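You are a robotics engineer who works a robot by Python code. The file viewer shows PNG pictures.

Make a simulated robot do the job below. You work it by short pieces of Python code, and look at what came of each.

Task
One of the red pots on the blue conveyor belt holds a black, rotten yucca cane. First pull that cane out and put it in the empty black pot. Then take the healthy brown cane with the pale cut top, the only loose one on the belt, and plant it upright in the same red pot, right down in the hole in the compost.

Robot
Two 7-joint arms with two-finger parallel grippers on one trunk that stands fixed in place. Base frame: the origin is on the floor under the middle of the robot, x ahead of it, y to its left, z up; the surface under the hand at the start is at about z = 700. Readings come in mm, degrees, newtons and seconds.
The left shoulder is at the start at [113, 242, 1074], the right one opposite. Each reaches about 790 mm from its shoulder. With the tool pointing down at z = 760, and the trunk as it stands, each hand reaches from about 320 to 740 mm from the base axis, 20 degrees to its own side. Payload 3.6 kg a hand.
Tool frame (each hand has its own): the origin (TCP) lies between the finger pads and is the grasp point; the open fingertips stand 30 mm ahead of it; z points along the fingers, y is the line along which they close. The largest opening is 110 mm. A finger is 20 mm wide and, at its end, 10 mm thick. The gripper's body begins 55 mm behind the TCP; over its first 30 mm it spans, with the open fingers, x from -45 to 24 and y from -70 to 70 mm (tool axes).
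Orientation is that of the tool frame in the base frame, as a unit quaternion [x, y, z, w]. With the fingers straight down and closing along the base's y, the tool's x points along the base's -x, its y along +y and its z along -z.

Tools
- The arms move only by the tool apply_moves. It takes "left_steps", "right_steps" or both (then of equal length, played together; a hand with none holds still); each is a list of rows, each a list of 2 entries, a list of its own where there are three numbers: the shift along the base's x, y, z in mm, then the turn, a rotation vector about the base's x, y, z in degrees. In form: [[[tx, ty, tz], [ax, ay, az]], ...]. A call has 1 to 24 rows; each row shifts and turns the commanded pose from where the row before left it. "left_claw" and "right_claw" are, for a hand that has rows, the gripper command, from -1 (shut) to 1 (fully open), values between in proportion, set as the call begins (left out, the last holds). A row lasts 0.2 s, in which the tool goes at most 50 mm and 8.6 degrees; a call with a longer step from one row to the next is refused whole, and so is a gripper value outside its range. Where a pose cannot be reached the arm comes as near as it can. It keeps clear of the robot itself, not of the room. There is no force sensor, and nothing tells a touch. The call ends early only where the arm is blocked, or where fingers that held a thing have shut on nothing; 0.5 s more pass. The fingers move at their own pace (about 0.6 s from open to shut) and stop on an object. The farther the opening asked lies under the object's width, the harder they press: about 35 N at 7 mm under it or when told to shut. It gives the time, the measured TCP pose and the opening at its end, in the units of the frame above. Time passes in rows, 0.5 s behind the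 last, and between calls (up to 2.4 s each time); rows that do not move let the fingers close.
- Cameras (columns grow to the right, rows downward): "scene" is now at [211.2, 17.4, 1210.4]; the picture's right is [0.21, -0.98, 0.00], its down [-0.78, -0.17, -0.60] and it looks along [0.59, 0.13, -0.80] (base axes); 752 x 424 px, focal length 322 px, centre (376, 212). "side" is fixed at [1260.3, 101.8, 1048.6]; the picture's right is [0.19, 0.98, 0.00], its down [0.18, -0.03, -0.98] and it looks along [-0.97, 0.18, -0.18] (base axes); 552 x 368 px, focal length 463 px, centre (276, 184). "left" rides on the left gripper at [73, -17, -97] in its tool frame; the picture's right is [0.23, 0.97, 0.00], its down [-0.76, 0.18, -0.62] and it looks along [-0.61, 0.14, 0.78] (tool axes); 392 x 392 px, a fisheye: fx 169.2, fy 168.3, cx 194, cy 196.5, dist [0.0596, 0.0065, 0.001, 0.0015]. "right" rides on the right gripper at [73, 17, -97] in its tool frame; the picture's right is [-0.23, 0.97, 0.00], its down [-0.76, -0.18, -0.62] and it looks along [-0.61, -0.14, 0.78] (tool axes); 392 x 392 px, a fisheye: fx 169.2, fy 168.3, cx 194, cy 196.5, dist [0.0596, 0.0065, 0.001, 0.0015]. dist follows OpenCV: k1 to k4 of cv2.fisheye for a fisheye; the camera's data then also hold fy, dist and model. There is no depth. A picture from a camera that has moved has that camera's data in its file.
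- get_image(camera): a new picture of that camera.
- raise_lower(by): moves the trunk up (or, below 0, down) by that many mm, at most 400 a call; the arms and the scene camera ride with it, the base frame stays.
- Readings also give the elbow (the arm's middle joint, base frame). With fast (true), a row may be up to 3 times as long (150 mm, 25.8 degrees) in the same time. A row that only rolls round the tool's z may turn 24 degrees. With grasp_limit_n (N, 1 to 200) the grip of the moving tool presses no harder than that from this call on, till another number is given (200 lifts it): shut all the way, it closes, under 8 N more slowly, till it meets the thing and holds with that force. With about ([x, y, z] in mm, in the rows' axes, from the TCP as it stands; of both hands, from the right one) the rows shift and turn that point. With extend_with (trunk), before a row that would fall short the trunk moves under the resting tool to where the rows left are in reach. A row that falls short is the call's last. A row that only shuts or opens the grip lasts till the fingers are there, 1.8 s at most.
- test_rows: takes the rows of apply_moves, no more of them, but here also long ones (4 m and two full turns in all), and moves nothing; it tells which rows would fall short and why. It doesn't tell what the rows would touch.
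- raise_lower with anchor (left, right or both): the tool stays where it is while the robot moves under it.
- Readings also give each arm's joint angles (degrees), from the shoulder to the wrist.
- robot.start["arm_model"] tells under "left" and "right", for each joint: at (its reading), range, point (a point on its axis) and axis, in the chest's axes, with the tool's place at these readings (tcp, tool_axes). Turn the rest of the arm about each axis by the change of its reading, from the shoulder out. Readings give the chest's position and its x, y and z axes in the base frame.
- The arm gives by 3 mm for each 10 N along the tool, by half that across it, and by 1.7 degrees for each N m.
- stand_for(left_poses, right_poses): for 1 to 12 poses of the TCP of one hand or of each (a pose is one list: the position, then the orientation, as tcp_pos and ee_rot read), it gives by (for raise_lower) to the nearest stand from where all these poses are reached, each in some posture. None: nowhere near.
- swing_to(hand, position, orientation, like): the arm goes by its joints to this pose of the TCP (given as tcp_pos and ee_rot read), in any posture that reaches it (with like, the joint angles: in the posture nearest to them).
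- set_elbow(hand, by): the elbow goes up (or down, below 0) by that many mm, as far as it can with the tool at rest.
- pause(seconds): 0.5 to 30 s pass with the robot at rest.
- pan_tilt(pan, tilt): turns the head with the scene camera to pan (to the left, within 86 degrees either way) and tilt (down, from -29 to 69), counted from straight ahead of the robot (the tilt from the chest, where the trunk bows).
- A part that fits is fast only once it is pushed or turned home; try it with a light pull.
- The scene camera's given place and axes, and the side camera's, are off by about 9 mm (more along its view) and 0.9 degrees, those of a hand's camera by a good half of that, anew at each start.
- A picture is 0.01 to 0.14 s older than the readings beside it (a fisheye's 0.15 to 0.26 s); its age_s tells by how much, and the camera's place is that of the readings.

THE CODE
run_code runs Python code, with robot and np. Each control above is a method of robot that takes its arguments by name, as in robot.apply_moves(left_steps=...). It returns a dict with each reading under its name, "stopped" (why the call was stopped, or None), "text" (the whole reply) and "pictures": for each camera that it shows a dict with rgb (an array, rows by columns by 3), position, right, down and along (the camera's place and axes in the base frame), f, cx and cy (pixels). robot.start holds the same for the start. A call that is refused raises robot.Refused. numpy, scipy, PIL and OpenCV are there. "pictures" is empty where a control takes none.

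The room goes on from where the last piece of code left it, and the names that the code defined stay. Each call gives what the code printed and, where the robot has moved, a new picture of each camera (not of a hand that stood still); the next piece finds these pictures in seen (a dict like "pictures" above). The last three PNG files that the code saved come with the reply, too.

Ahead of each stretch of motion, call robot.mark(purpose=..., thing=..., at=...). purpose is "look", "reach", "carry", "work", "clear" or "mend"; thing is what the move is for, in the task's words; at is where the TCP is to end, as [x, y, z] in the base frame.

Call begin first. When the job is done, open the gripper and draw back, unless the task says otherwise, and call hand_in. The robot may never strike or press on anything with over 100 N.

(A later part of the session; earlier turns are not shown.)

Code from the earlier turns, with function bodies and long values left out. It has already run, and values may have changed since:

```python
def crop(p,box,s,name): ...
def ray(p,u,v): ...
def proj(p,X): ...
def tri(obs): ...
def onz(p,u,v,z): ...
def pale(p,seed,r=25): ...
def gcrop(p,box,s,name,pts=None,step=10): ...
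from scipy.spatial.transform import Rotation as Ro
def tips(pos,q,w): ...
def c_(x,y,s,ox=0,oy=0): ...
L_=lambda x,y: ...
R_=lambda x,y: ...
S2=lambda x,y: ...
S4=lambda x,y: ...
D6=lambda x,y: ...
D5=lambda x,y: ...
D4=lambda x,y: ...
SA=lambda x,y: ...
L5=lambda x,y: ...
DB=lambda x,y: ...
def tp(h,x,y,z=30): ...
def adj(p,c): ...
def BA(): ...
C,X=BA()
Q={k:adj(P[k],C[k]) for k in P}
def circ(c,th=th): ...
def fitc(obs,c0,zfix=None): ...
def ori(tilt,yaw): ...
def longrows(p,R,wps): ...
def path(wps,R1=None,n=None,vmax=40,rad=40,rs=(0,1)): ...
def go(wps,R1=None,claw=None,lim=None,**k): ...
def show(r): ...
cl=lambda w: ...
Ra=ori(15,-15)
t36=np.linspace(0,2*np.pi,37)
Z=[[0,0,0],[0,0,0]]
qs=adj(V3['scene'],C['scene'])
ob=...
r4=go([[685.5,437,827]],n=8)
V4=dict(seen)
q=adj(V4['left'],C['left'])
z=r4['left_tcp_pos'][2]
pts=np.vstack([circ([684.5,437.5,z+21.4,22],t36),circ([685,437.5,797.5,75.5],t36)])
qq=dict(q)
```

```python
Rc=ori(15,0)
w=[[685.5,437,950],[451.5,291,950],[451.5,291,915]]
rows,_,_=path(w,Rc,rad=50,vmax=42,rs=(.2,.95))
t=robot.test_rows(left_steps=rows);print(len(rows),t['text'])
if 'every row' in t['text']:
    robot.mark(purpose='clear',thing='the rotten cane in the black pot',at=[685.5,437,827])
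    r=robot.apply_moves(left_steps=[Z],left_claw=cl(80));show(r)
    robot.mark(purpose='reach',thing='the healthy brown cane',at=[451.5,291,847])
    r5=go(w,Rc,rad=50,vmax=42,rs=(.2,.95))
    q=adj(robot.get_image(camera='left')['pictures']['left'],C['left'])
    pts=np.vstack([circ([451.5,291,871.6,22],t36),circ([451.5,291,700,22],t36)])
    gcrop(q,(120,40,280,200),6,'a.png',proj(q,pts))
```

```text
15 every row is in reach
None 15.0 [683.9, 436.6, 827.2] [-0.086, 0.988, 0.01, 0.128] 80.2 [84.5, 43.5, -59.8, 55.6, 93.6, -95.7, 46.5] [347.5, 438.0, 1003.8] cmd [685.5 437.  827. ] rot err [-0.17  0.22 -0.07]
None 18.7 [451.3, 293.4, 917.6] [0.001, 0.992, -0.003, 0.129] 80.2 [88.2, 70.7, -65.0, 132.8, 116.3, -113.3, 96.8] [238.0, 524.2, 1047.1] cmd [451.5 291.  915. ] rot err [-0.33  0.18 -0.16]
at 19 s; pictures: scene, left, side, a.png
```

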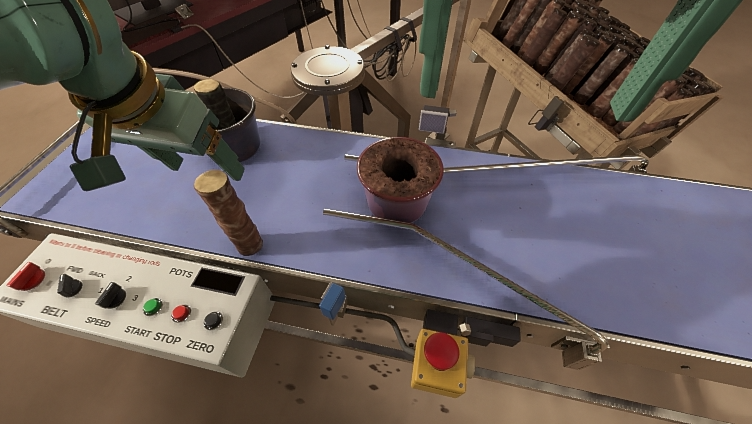

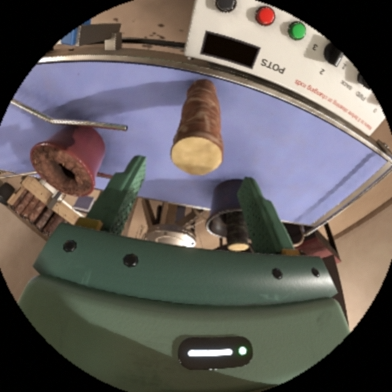

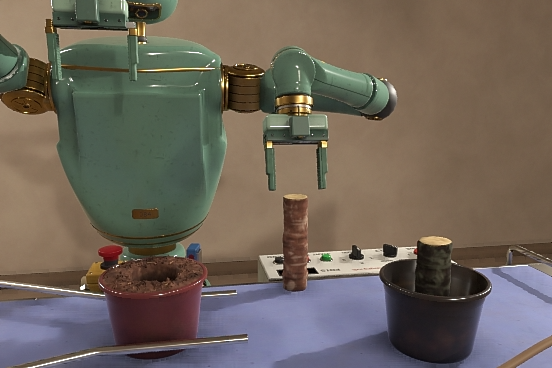

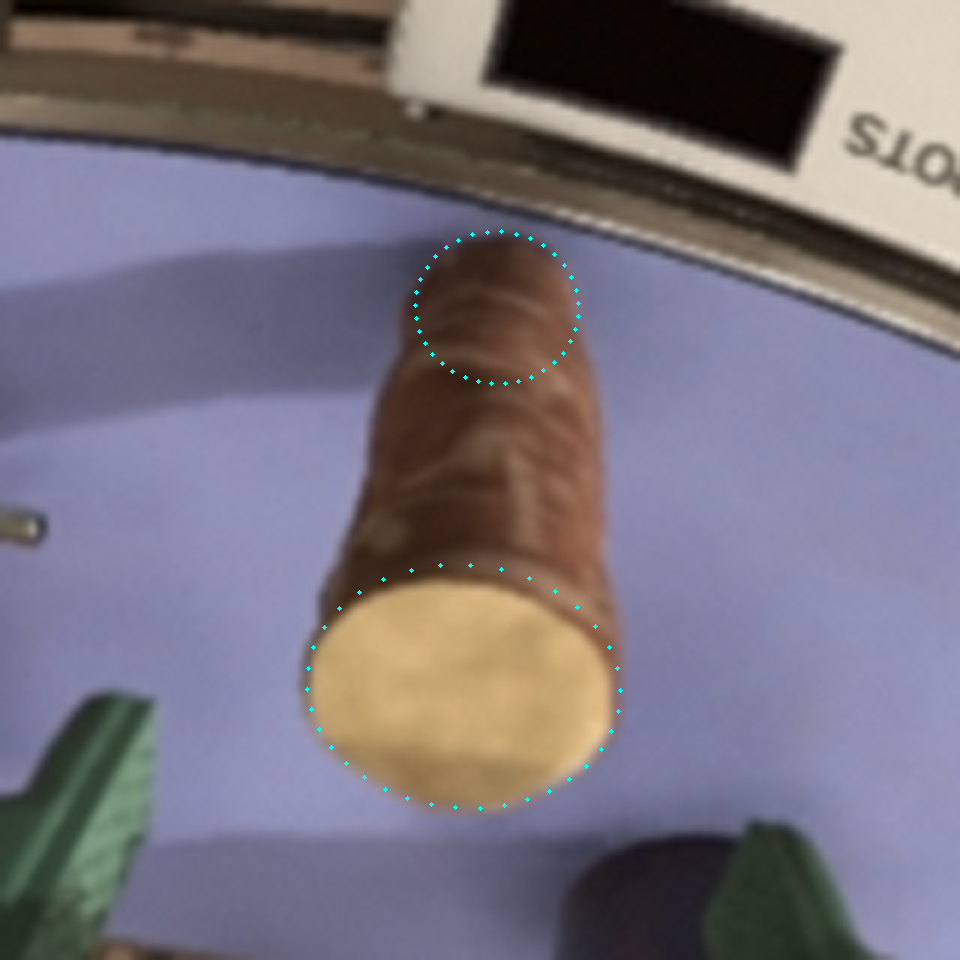

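```python
r=go([[452,290.3,845]],n=5)
if np.linalg.norm(np.array(r['left_tcp_pos'][:2])-[451.8,290.8])<3.5 and not r['stopped']:
    r6=robot.apply_moves(left_steps=[Z],left_claw=-1,grasp_limit_n=28);show(r6)
```

```text
None 20.0 [451.4, 292.2, 845.9] [0.001, 0.992, -0.002, 0.129] 80.2 [76.5, 70.4, -67.7, 132.3, 99.2, -102.6, 92.0] [232.0, 525.3, 1021.6] cmd [452.  290.3 845. ] rot err [-0.21  0.18 -0.14]
None 21.4 [451.0, 292.1, 845.9] [-0.001, 0.991, 0.0, 0.132] 47.5 [76.4, 70.5, -67.6, 132.5, 98.7, -102.4, 92.1] [230.7, 529.4, 1021.2] cmd [452.  290.3 845. ] rot err [-0.01 -0.17  0.11]
at 21 s; pictures: scene, left, side
```

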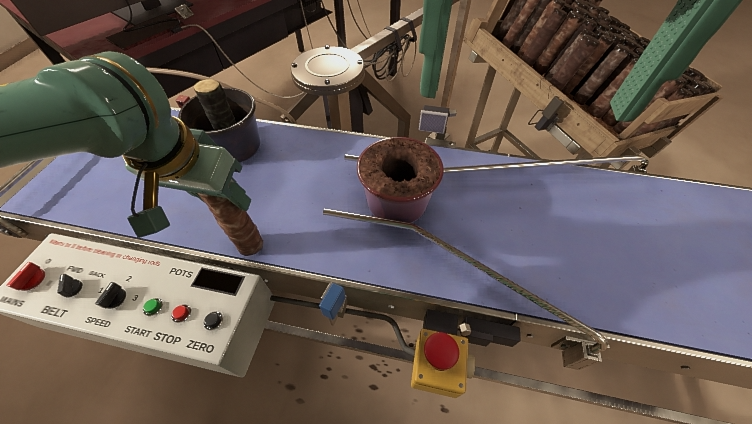

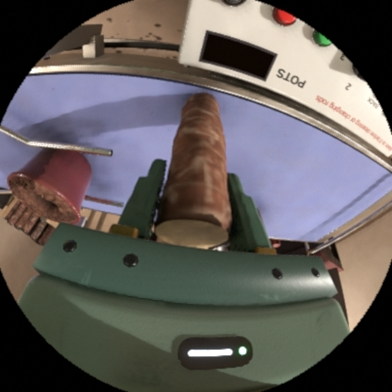

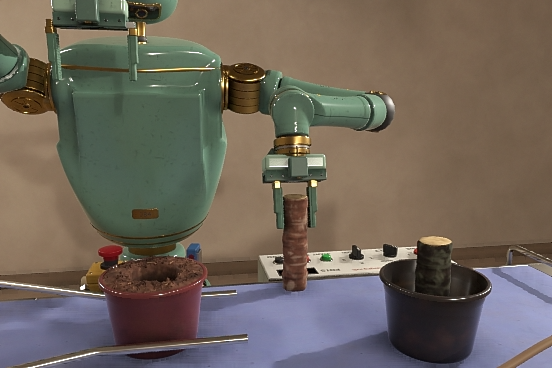

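```python
V6=dict(seen)
w=[[452,290.3,990],[603.5,49.7,990],[603.5,49.7,962]]
rows,_,_=path(w,Ra,rad=85,vmax=40,rs=(.2,.95))
t=robot.test_rows(left_steps=rows);print(len(rows),t['text'])
if 'every row' in t['text']:
    robot.mark(purpose='carry',thing='the healthy brown cane into the hole in the red pot',at=[603.5,50,871])
    r7=go(w,Ra,rad=85,vmax=40,rs=(.2,.95))
    V7={k:robot.get_image(camera=k)['pictures'][k] for k in('left','side','scene')}
    def held(r,Xw):
        l=Ro.from_quat(r6['left_ee_rot']).inv().apply(Xw-np.array(r6['left_tcp_pos']))
        return Ro.from_quat(r['left_ee_rot']).apply(l)+r['left_tcp_pos']
    print(held(r7,np.array([[451.7,291,871.6],[451.6,291.3,700]])))
    pts=np.vstack([held(r7,np.vstack([circ([451.7,291,871.6,22],t36),circ([451.6,291.3,700,22],t36)])),circ([603.3,50,798,33],t36),circ([603.3,50,797,75.5],t36)])
    q=adj(V7['left'],C['left'])
    gcrop(q,(130,30,270,260),5,'a.png',proj(q,pts))
    gcrop(V7['side'],(90,120,220,305),6,'b.png',proj(Q['side'],pts))
    gcrop(V7['scene'],(345,70,455,210),7,'c.png',proj(adj(V7['scene'],C['scene']),pts))
```

```text
16 every row is in reach
None 25.0 [602.6, 50.7, 963.7] [0.129, 0.983, -0.016, 0.129] 47.5 [100.5, 16.3, -69.5, 84.8, 114.3, -123.1, 91.5] [418.3, 303.5, 1058.3] cmd [603.5  49.7 962. ] rot err [0.12 0.03 0.06]
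[[603.0784446   49.37684038 989.39455856]
 [602.47127188  50.22080017 817.79741676]]
at 25 s; pictures: scene, left, side, a.png, b.png, c.png
```

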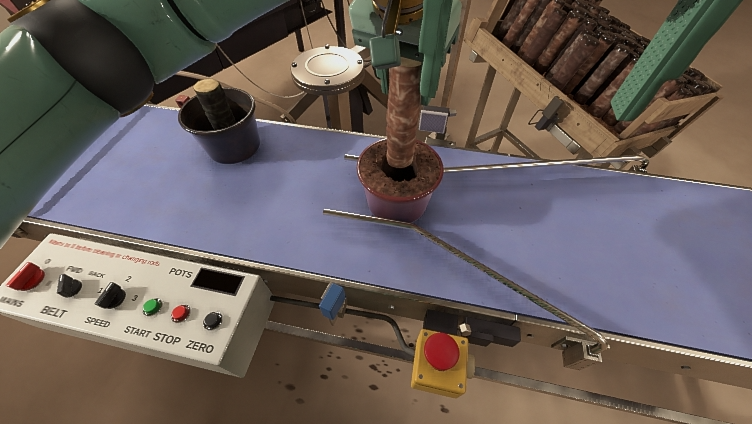

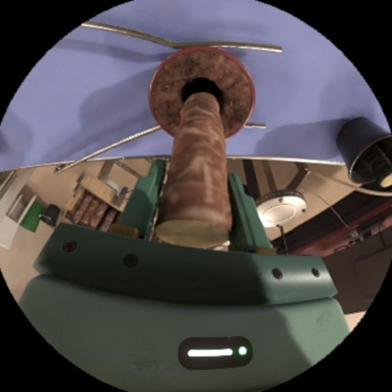

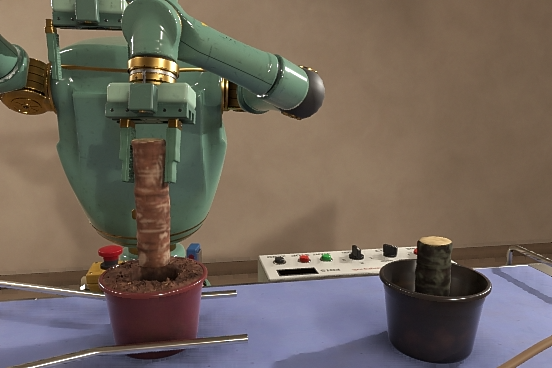

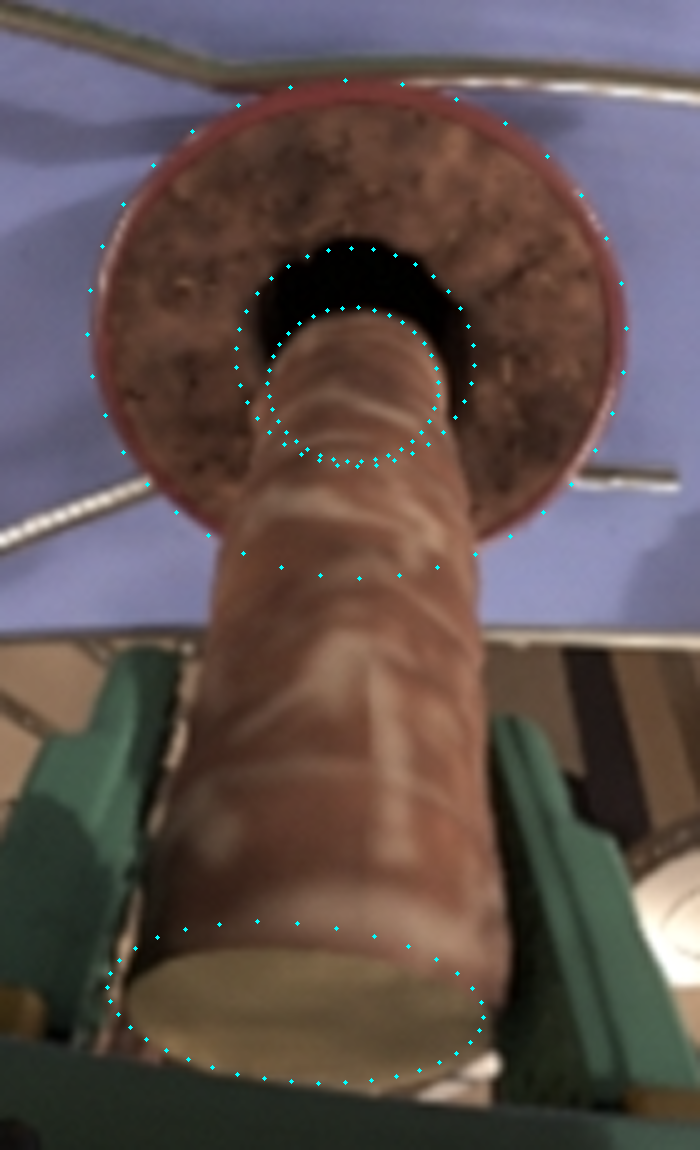

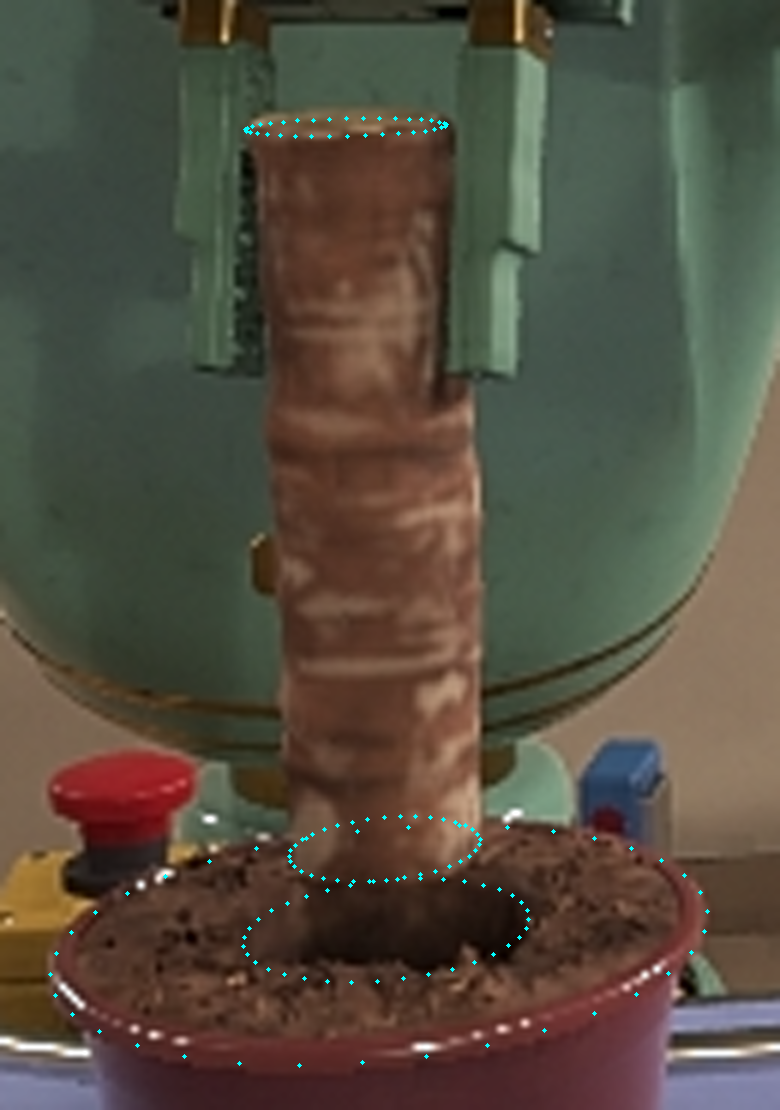

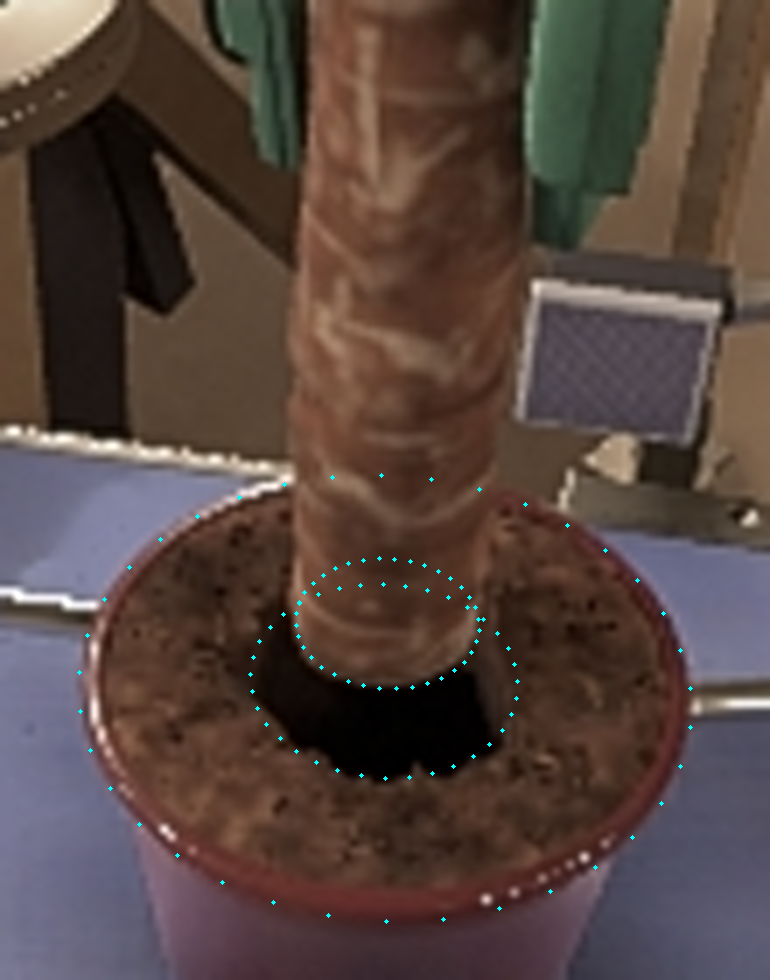

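```python
r8=go([[603.7,49.7,867.5]],n=8)
V8={k:robot.get_image(camera=k)['pictures'][k] for k in('left','side','scene')}
print(held(r8,np.array([[451.7,291,871.6],[451.6,291.3,700]])))
pts=np.vstack([held(r8,circ([451.7,291,871.6,22],t36)),circ([603.3,50,798,33],t36),circ([603.3,50,797,75.5],t36)])
q=adj(V8['left'],C['left'])
gcrop(q,(130,30,270,260),5,'a.png',proj(q,pts))
gcrop(V8['side'],(90,160,220,345),6,'b.png',proj(Q['side'],pts))
```

```text
None 26.8 [603.3, 50.5, 870.5] [0.129, 0.983, -0.015, 0.13] 47.5 [88.4, 16.8, -69.6, 86.5, 99.3, -115.3, 86.2] [411.6, 305.0, 993.7] cmd [603.7  49.7 867.5] rot err [ 0.21 -0.1   0.08]
[[603.721688    49.13308308 896.1932621 ]
 [603.49588212  50.27002693 724.59688577]]
at 27 s; pictures: scene, left, side, a.png, b.png
```

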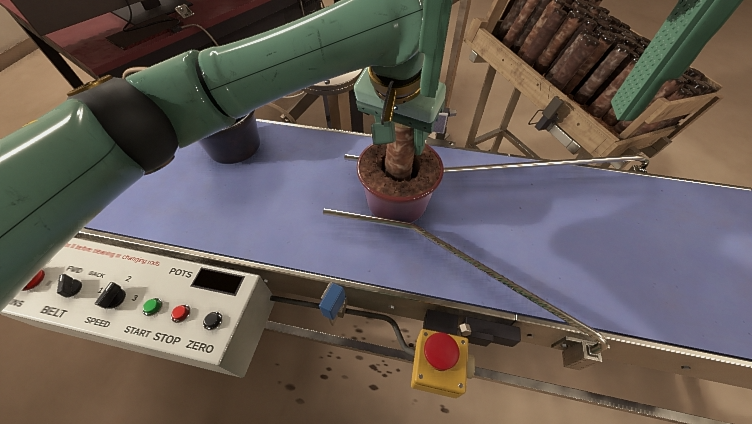

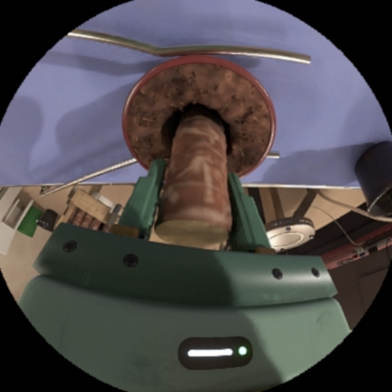

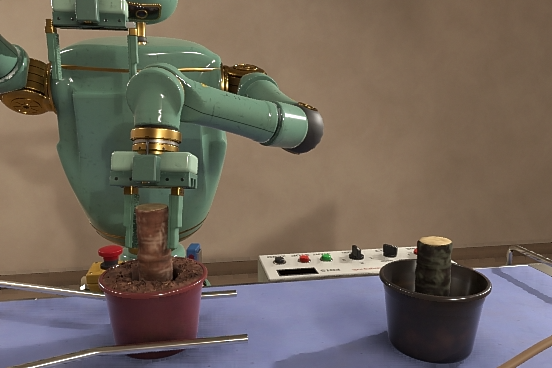

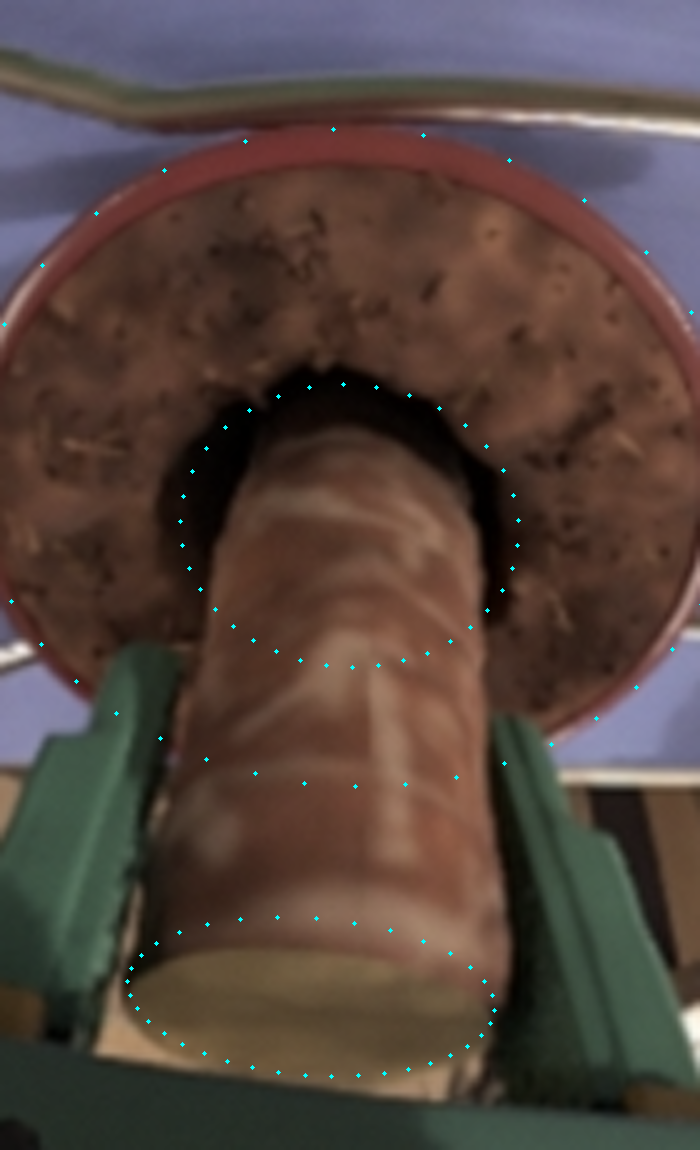

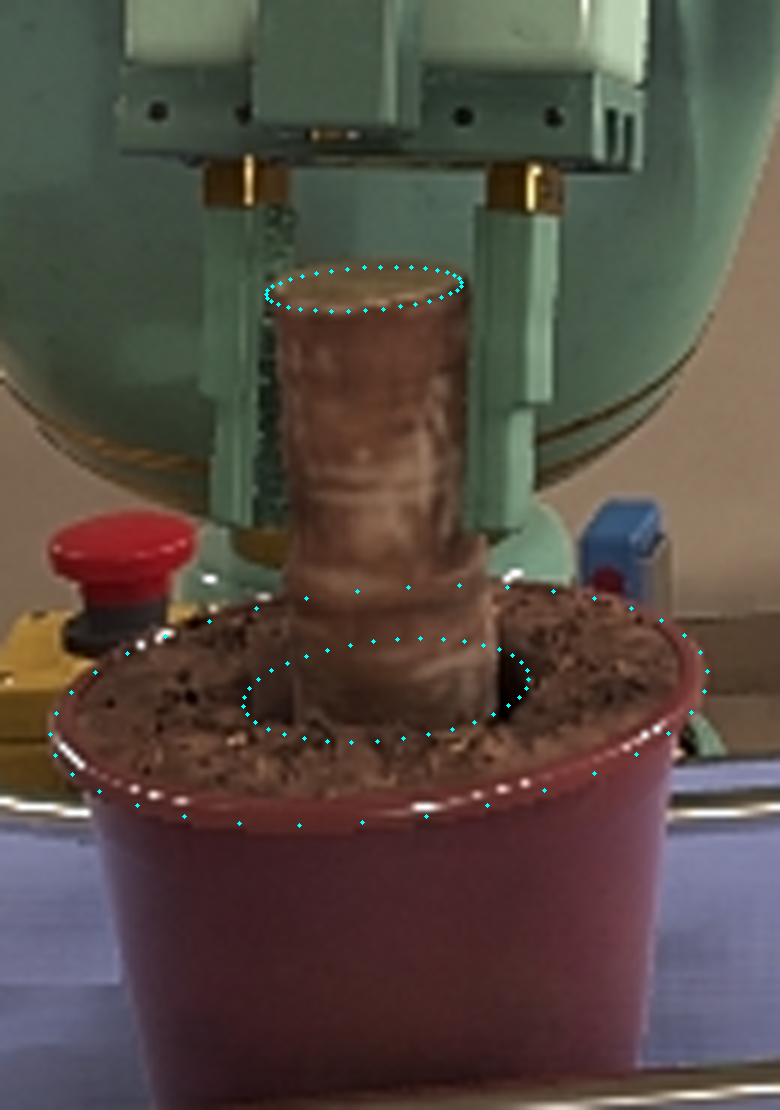

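```python
robot.mark(purpose='clear',thing='the planted healthy cane',at=[550,180,1010])
r=robot.apply_moves(left_steps=[Z],left_claw=1);show(r)
r9=go([[603.7,49.7,990],[550,180,1010]],rad=50,vmax=42)
V9={k:robot.get_image(camera=k)['pictures'][k] for k in('left','side','scene')}
Q9={k:adj(V9[k],C[k]) for k in V9}
for nm,g in dict(good=[603.5,50,897],rot=[684,437,850]).items():
    ob=[]
    for k in ('scene','side'):
        u=pale(V9[k],proj(Q9[k],np.array(g))[0]);ob.append((Q9[k],u[0]+.5,u[1]+.5))
    print(nm,tri(ob))
pts=np.vstack([circ([603.4,50,897,22],t36),circ([603.3,50,797,75.5],t36),circ([685,438.5,797.5,75.5],t36)])
gcrop(V9['side'],(80,180,510,368),3,'b.png',proj(Q9['side'],pts))
gcrop(V9['scene'],(340,90,460,230),6,'c.png',proj(Q9['scene'],pts))
```

```text
None 27.6 [602.5, 50.0, 869.8] [0.129, 0.983, -0.015, 0.13] 109.8 [88.2, 16.8, -69.7, 86.5, 99.2, -115.1, 86.1] [409.4, 306.4, 992.9] cmd [603.7  49.7 867.5] rot err [ 0.21 -0.1   0.08]
None 29.9 [549.3, 181.2, 1009.5] [0.129, 0.983, -0.015, 0.13] 109.8 [105.4, 40.9, -67.6, 105.9, 130.1, -127.6, 93.2] [368.1, 427.9, 1085.4] cmd [ 550.  180. 1010.] rot err [ 0.21 -0.1   0.08]
good (array([604.2,  50.6, 897.6]), [0.0, 0.0])
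rot (array([691.1, 430.9, 852.1]), [3.3, 3.3])
at 30 s; pictures: scene, left, side, b.png, c.png
```

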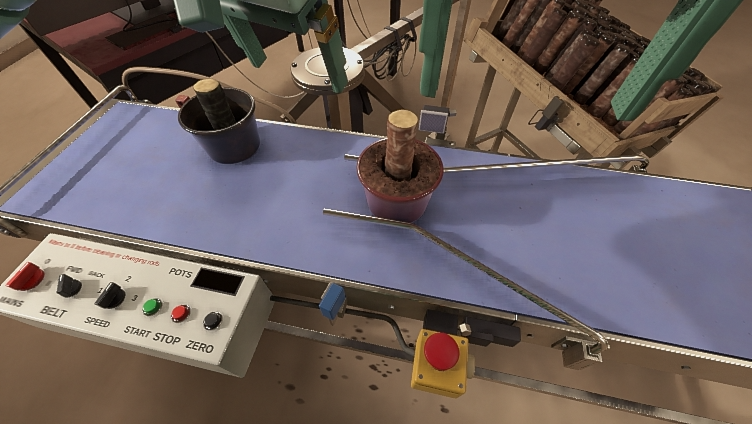

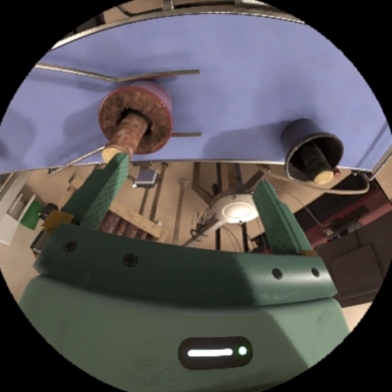

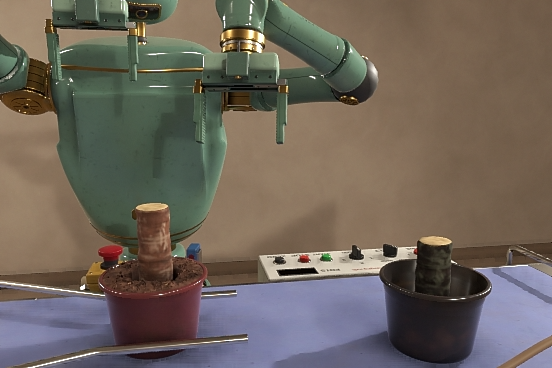

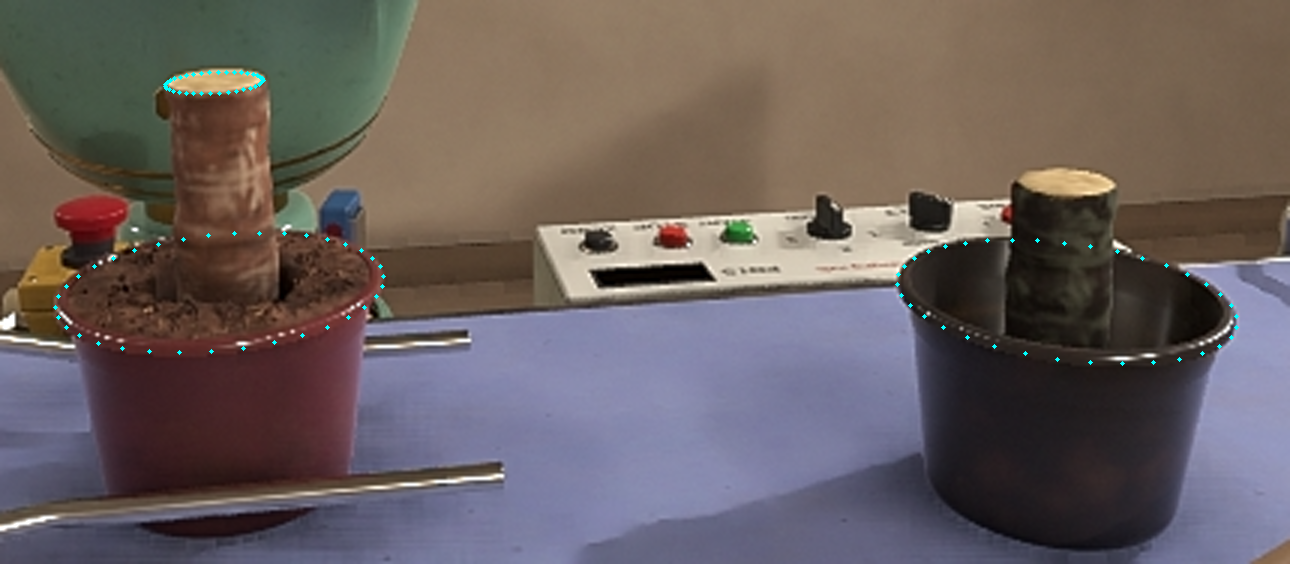

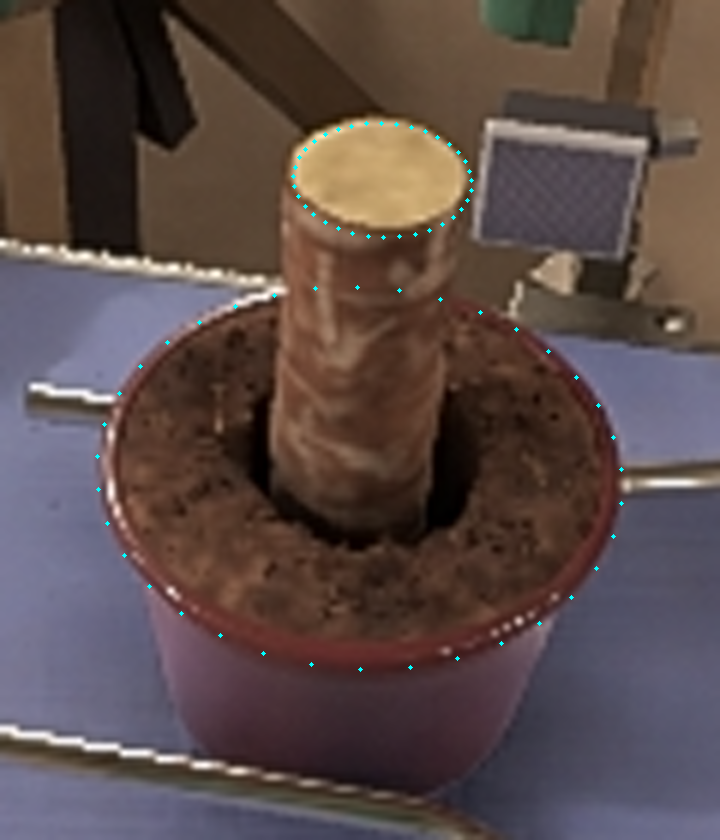

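Request:
hand_in()

```text
Handed in.
```

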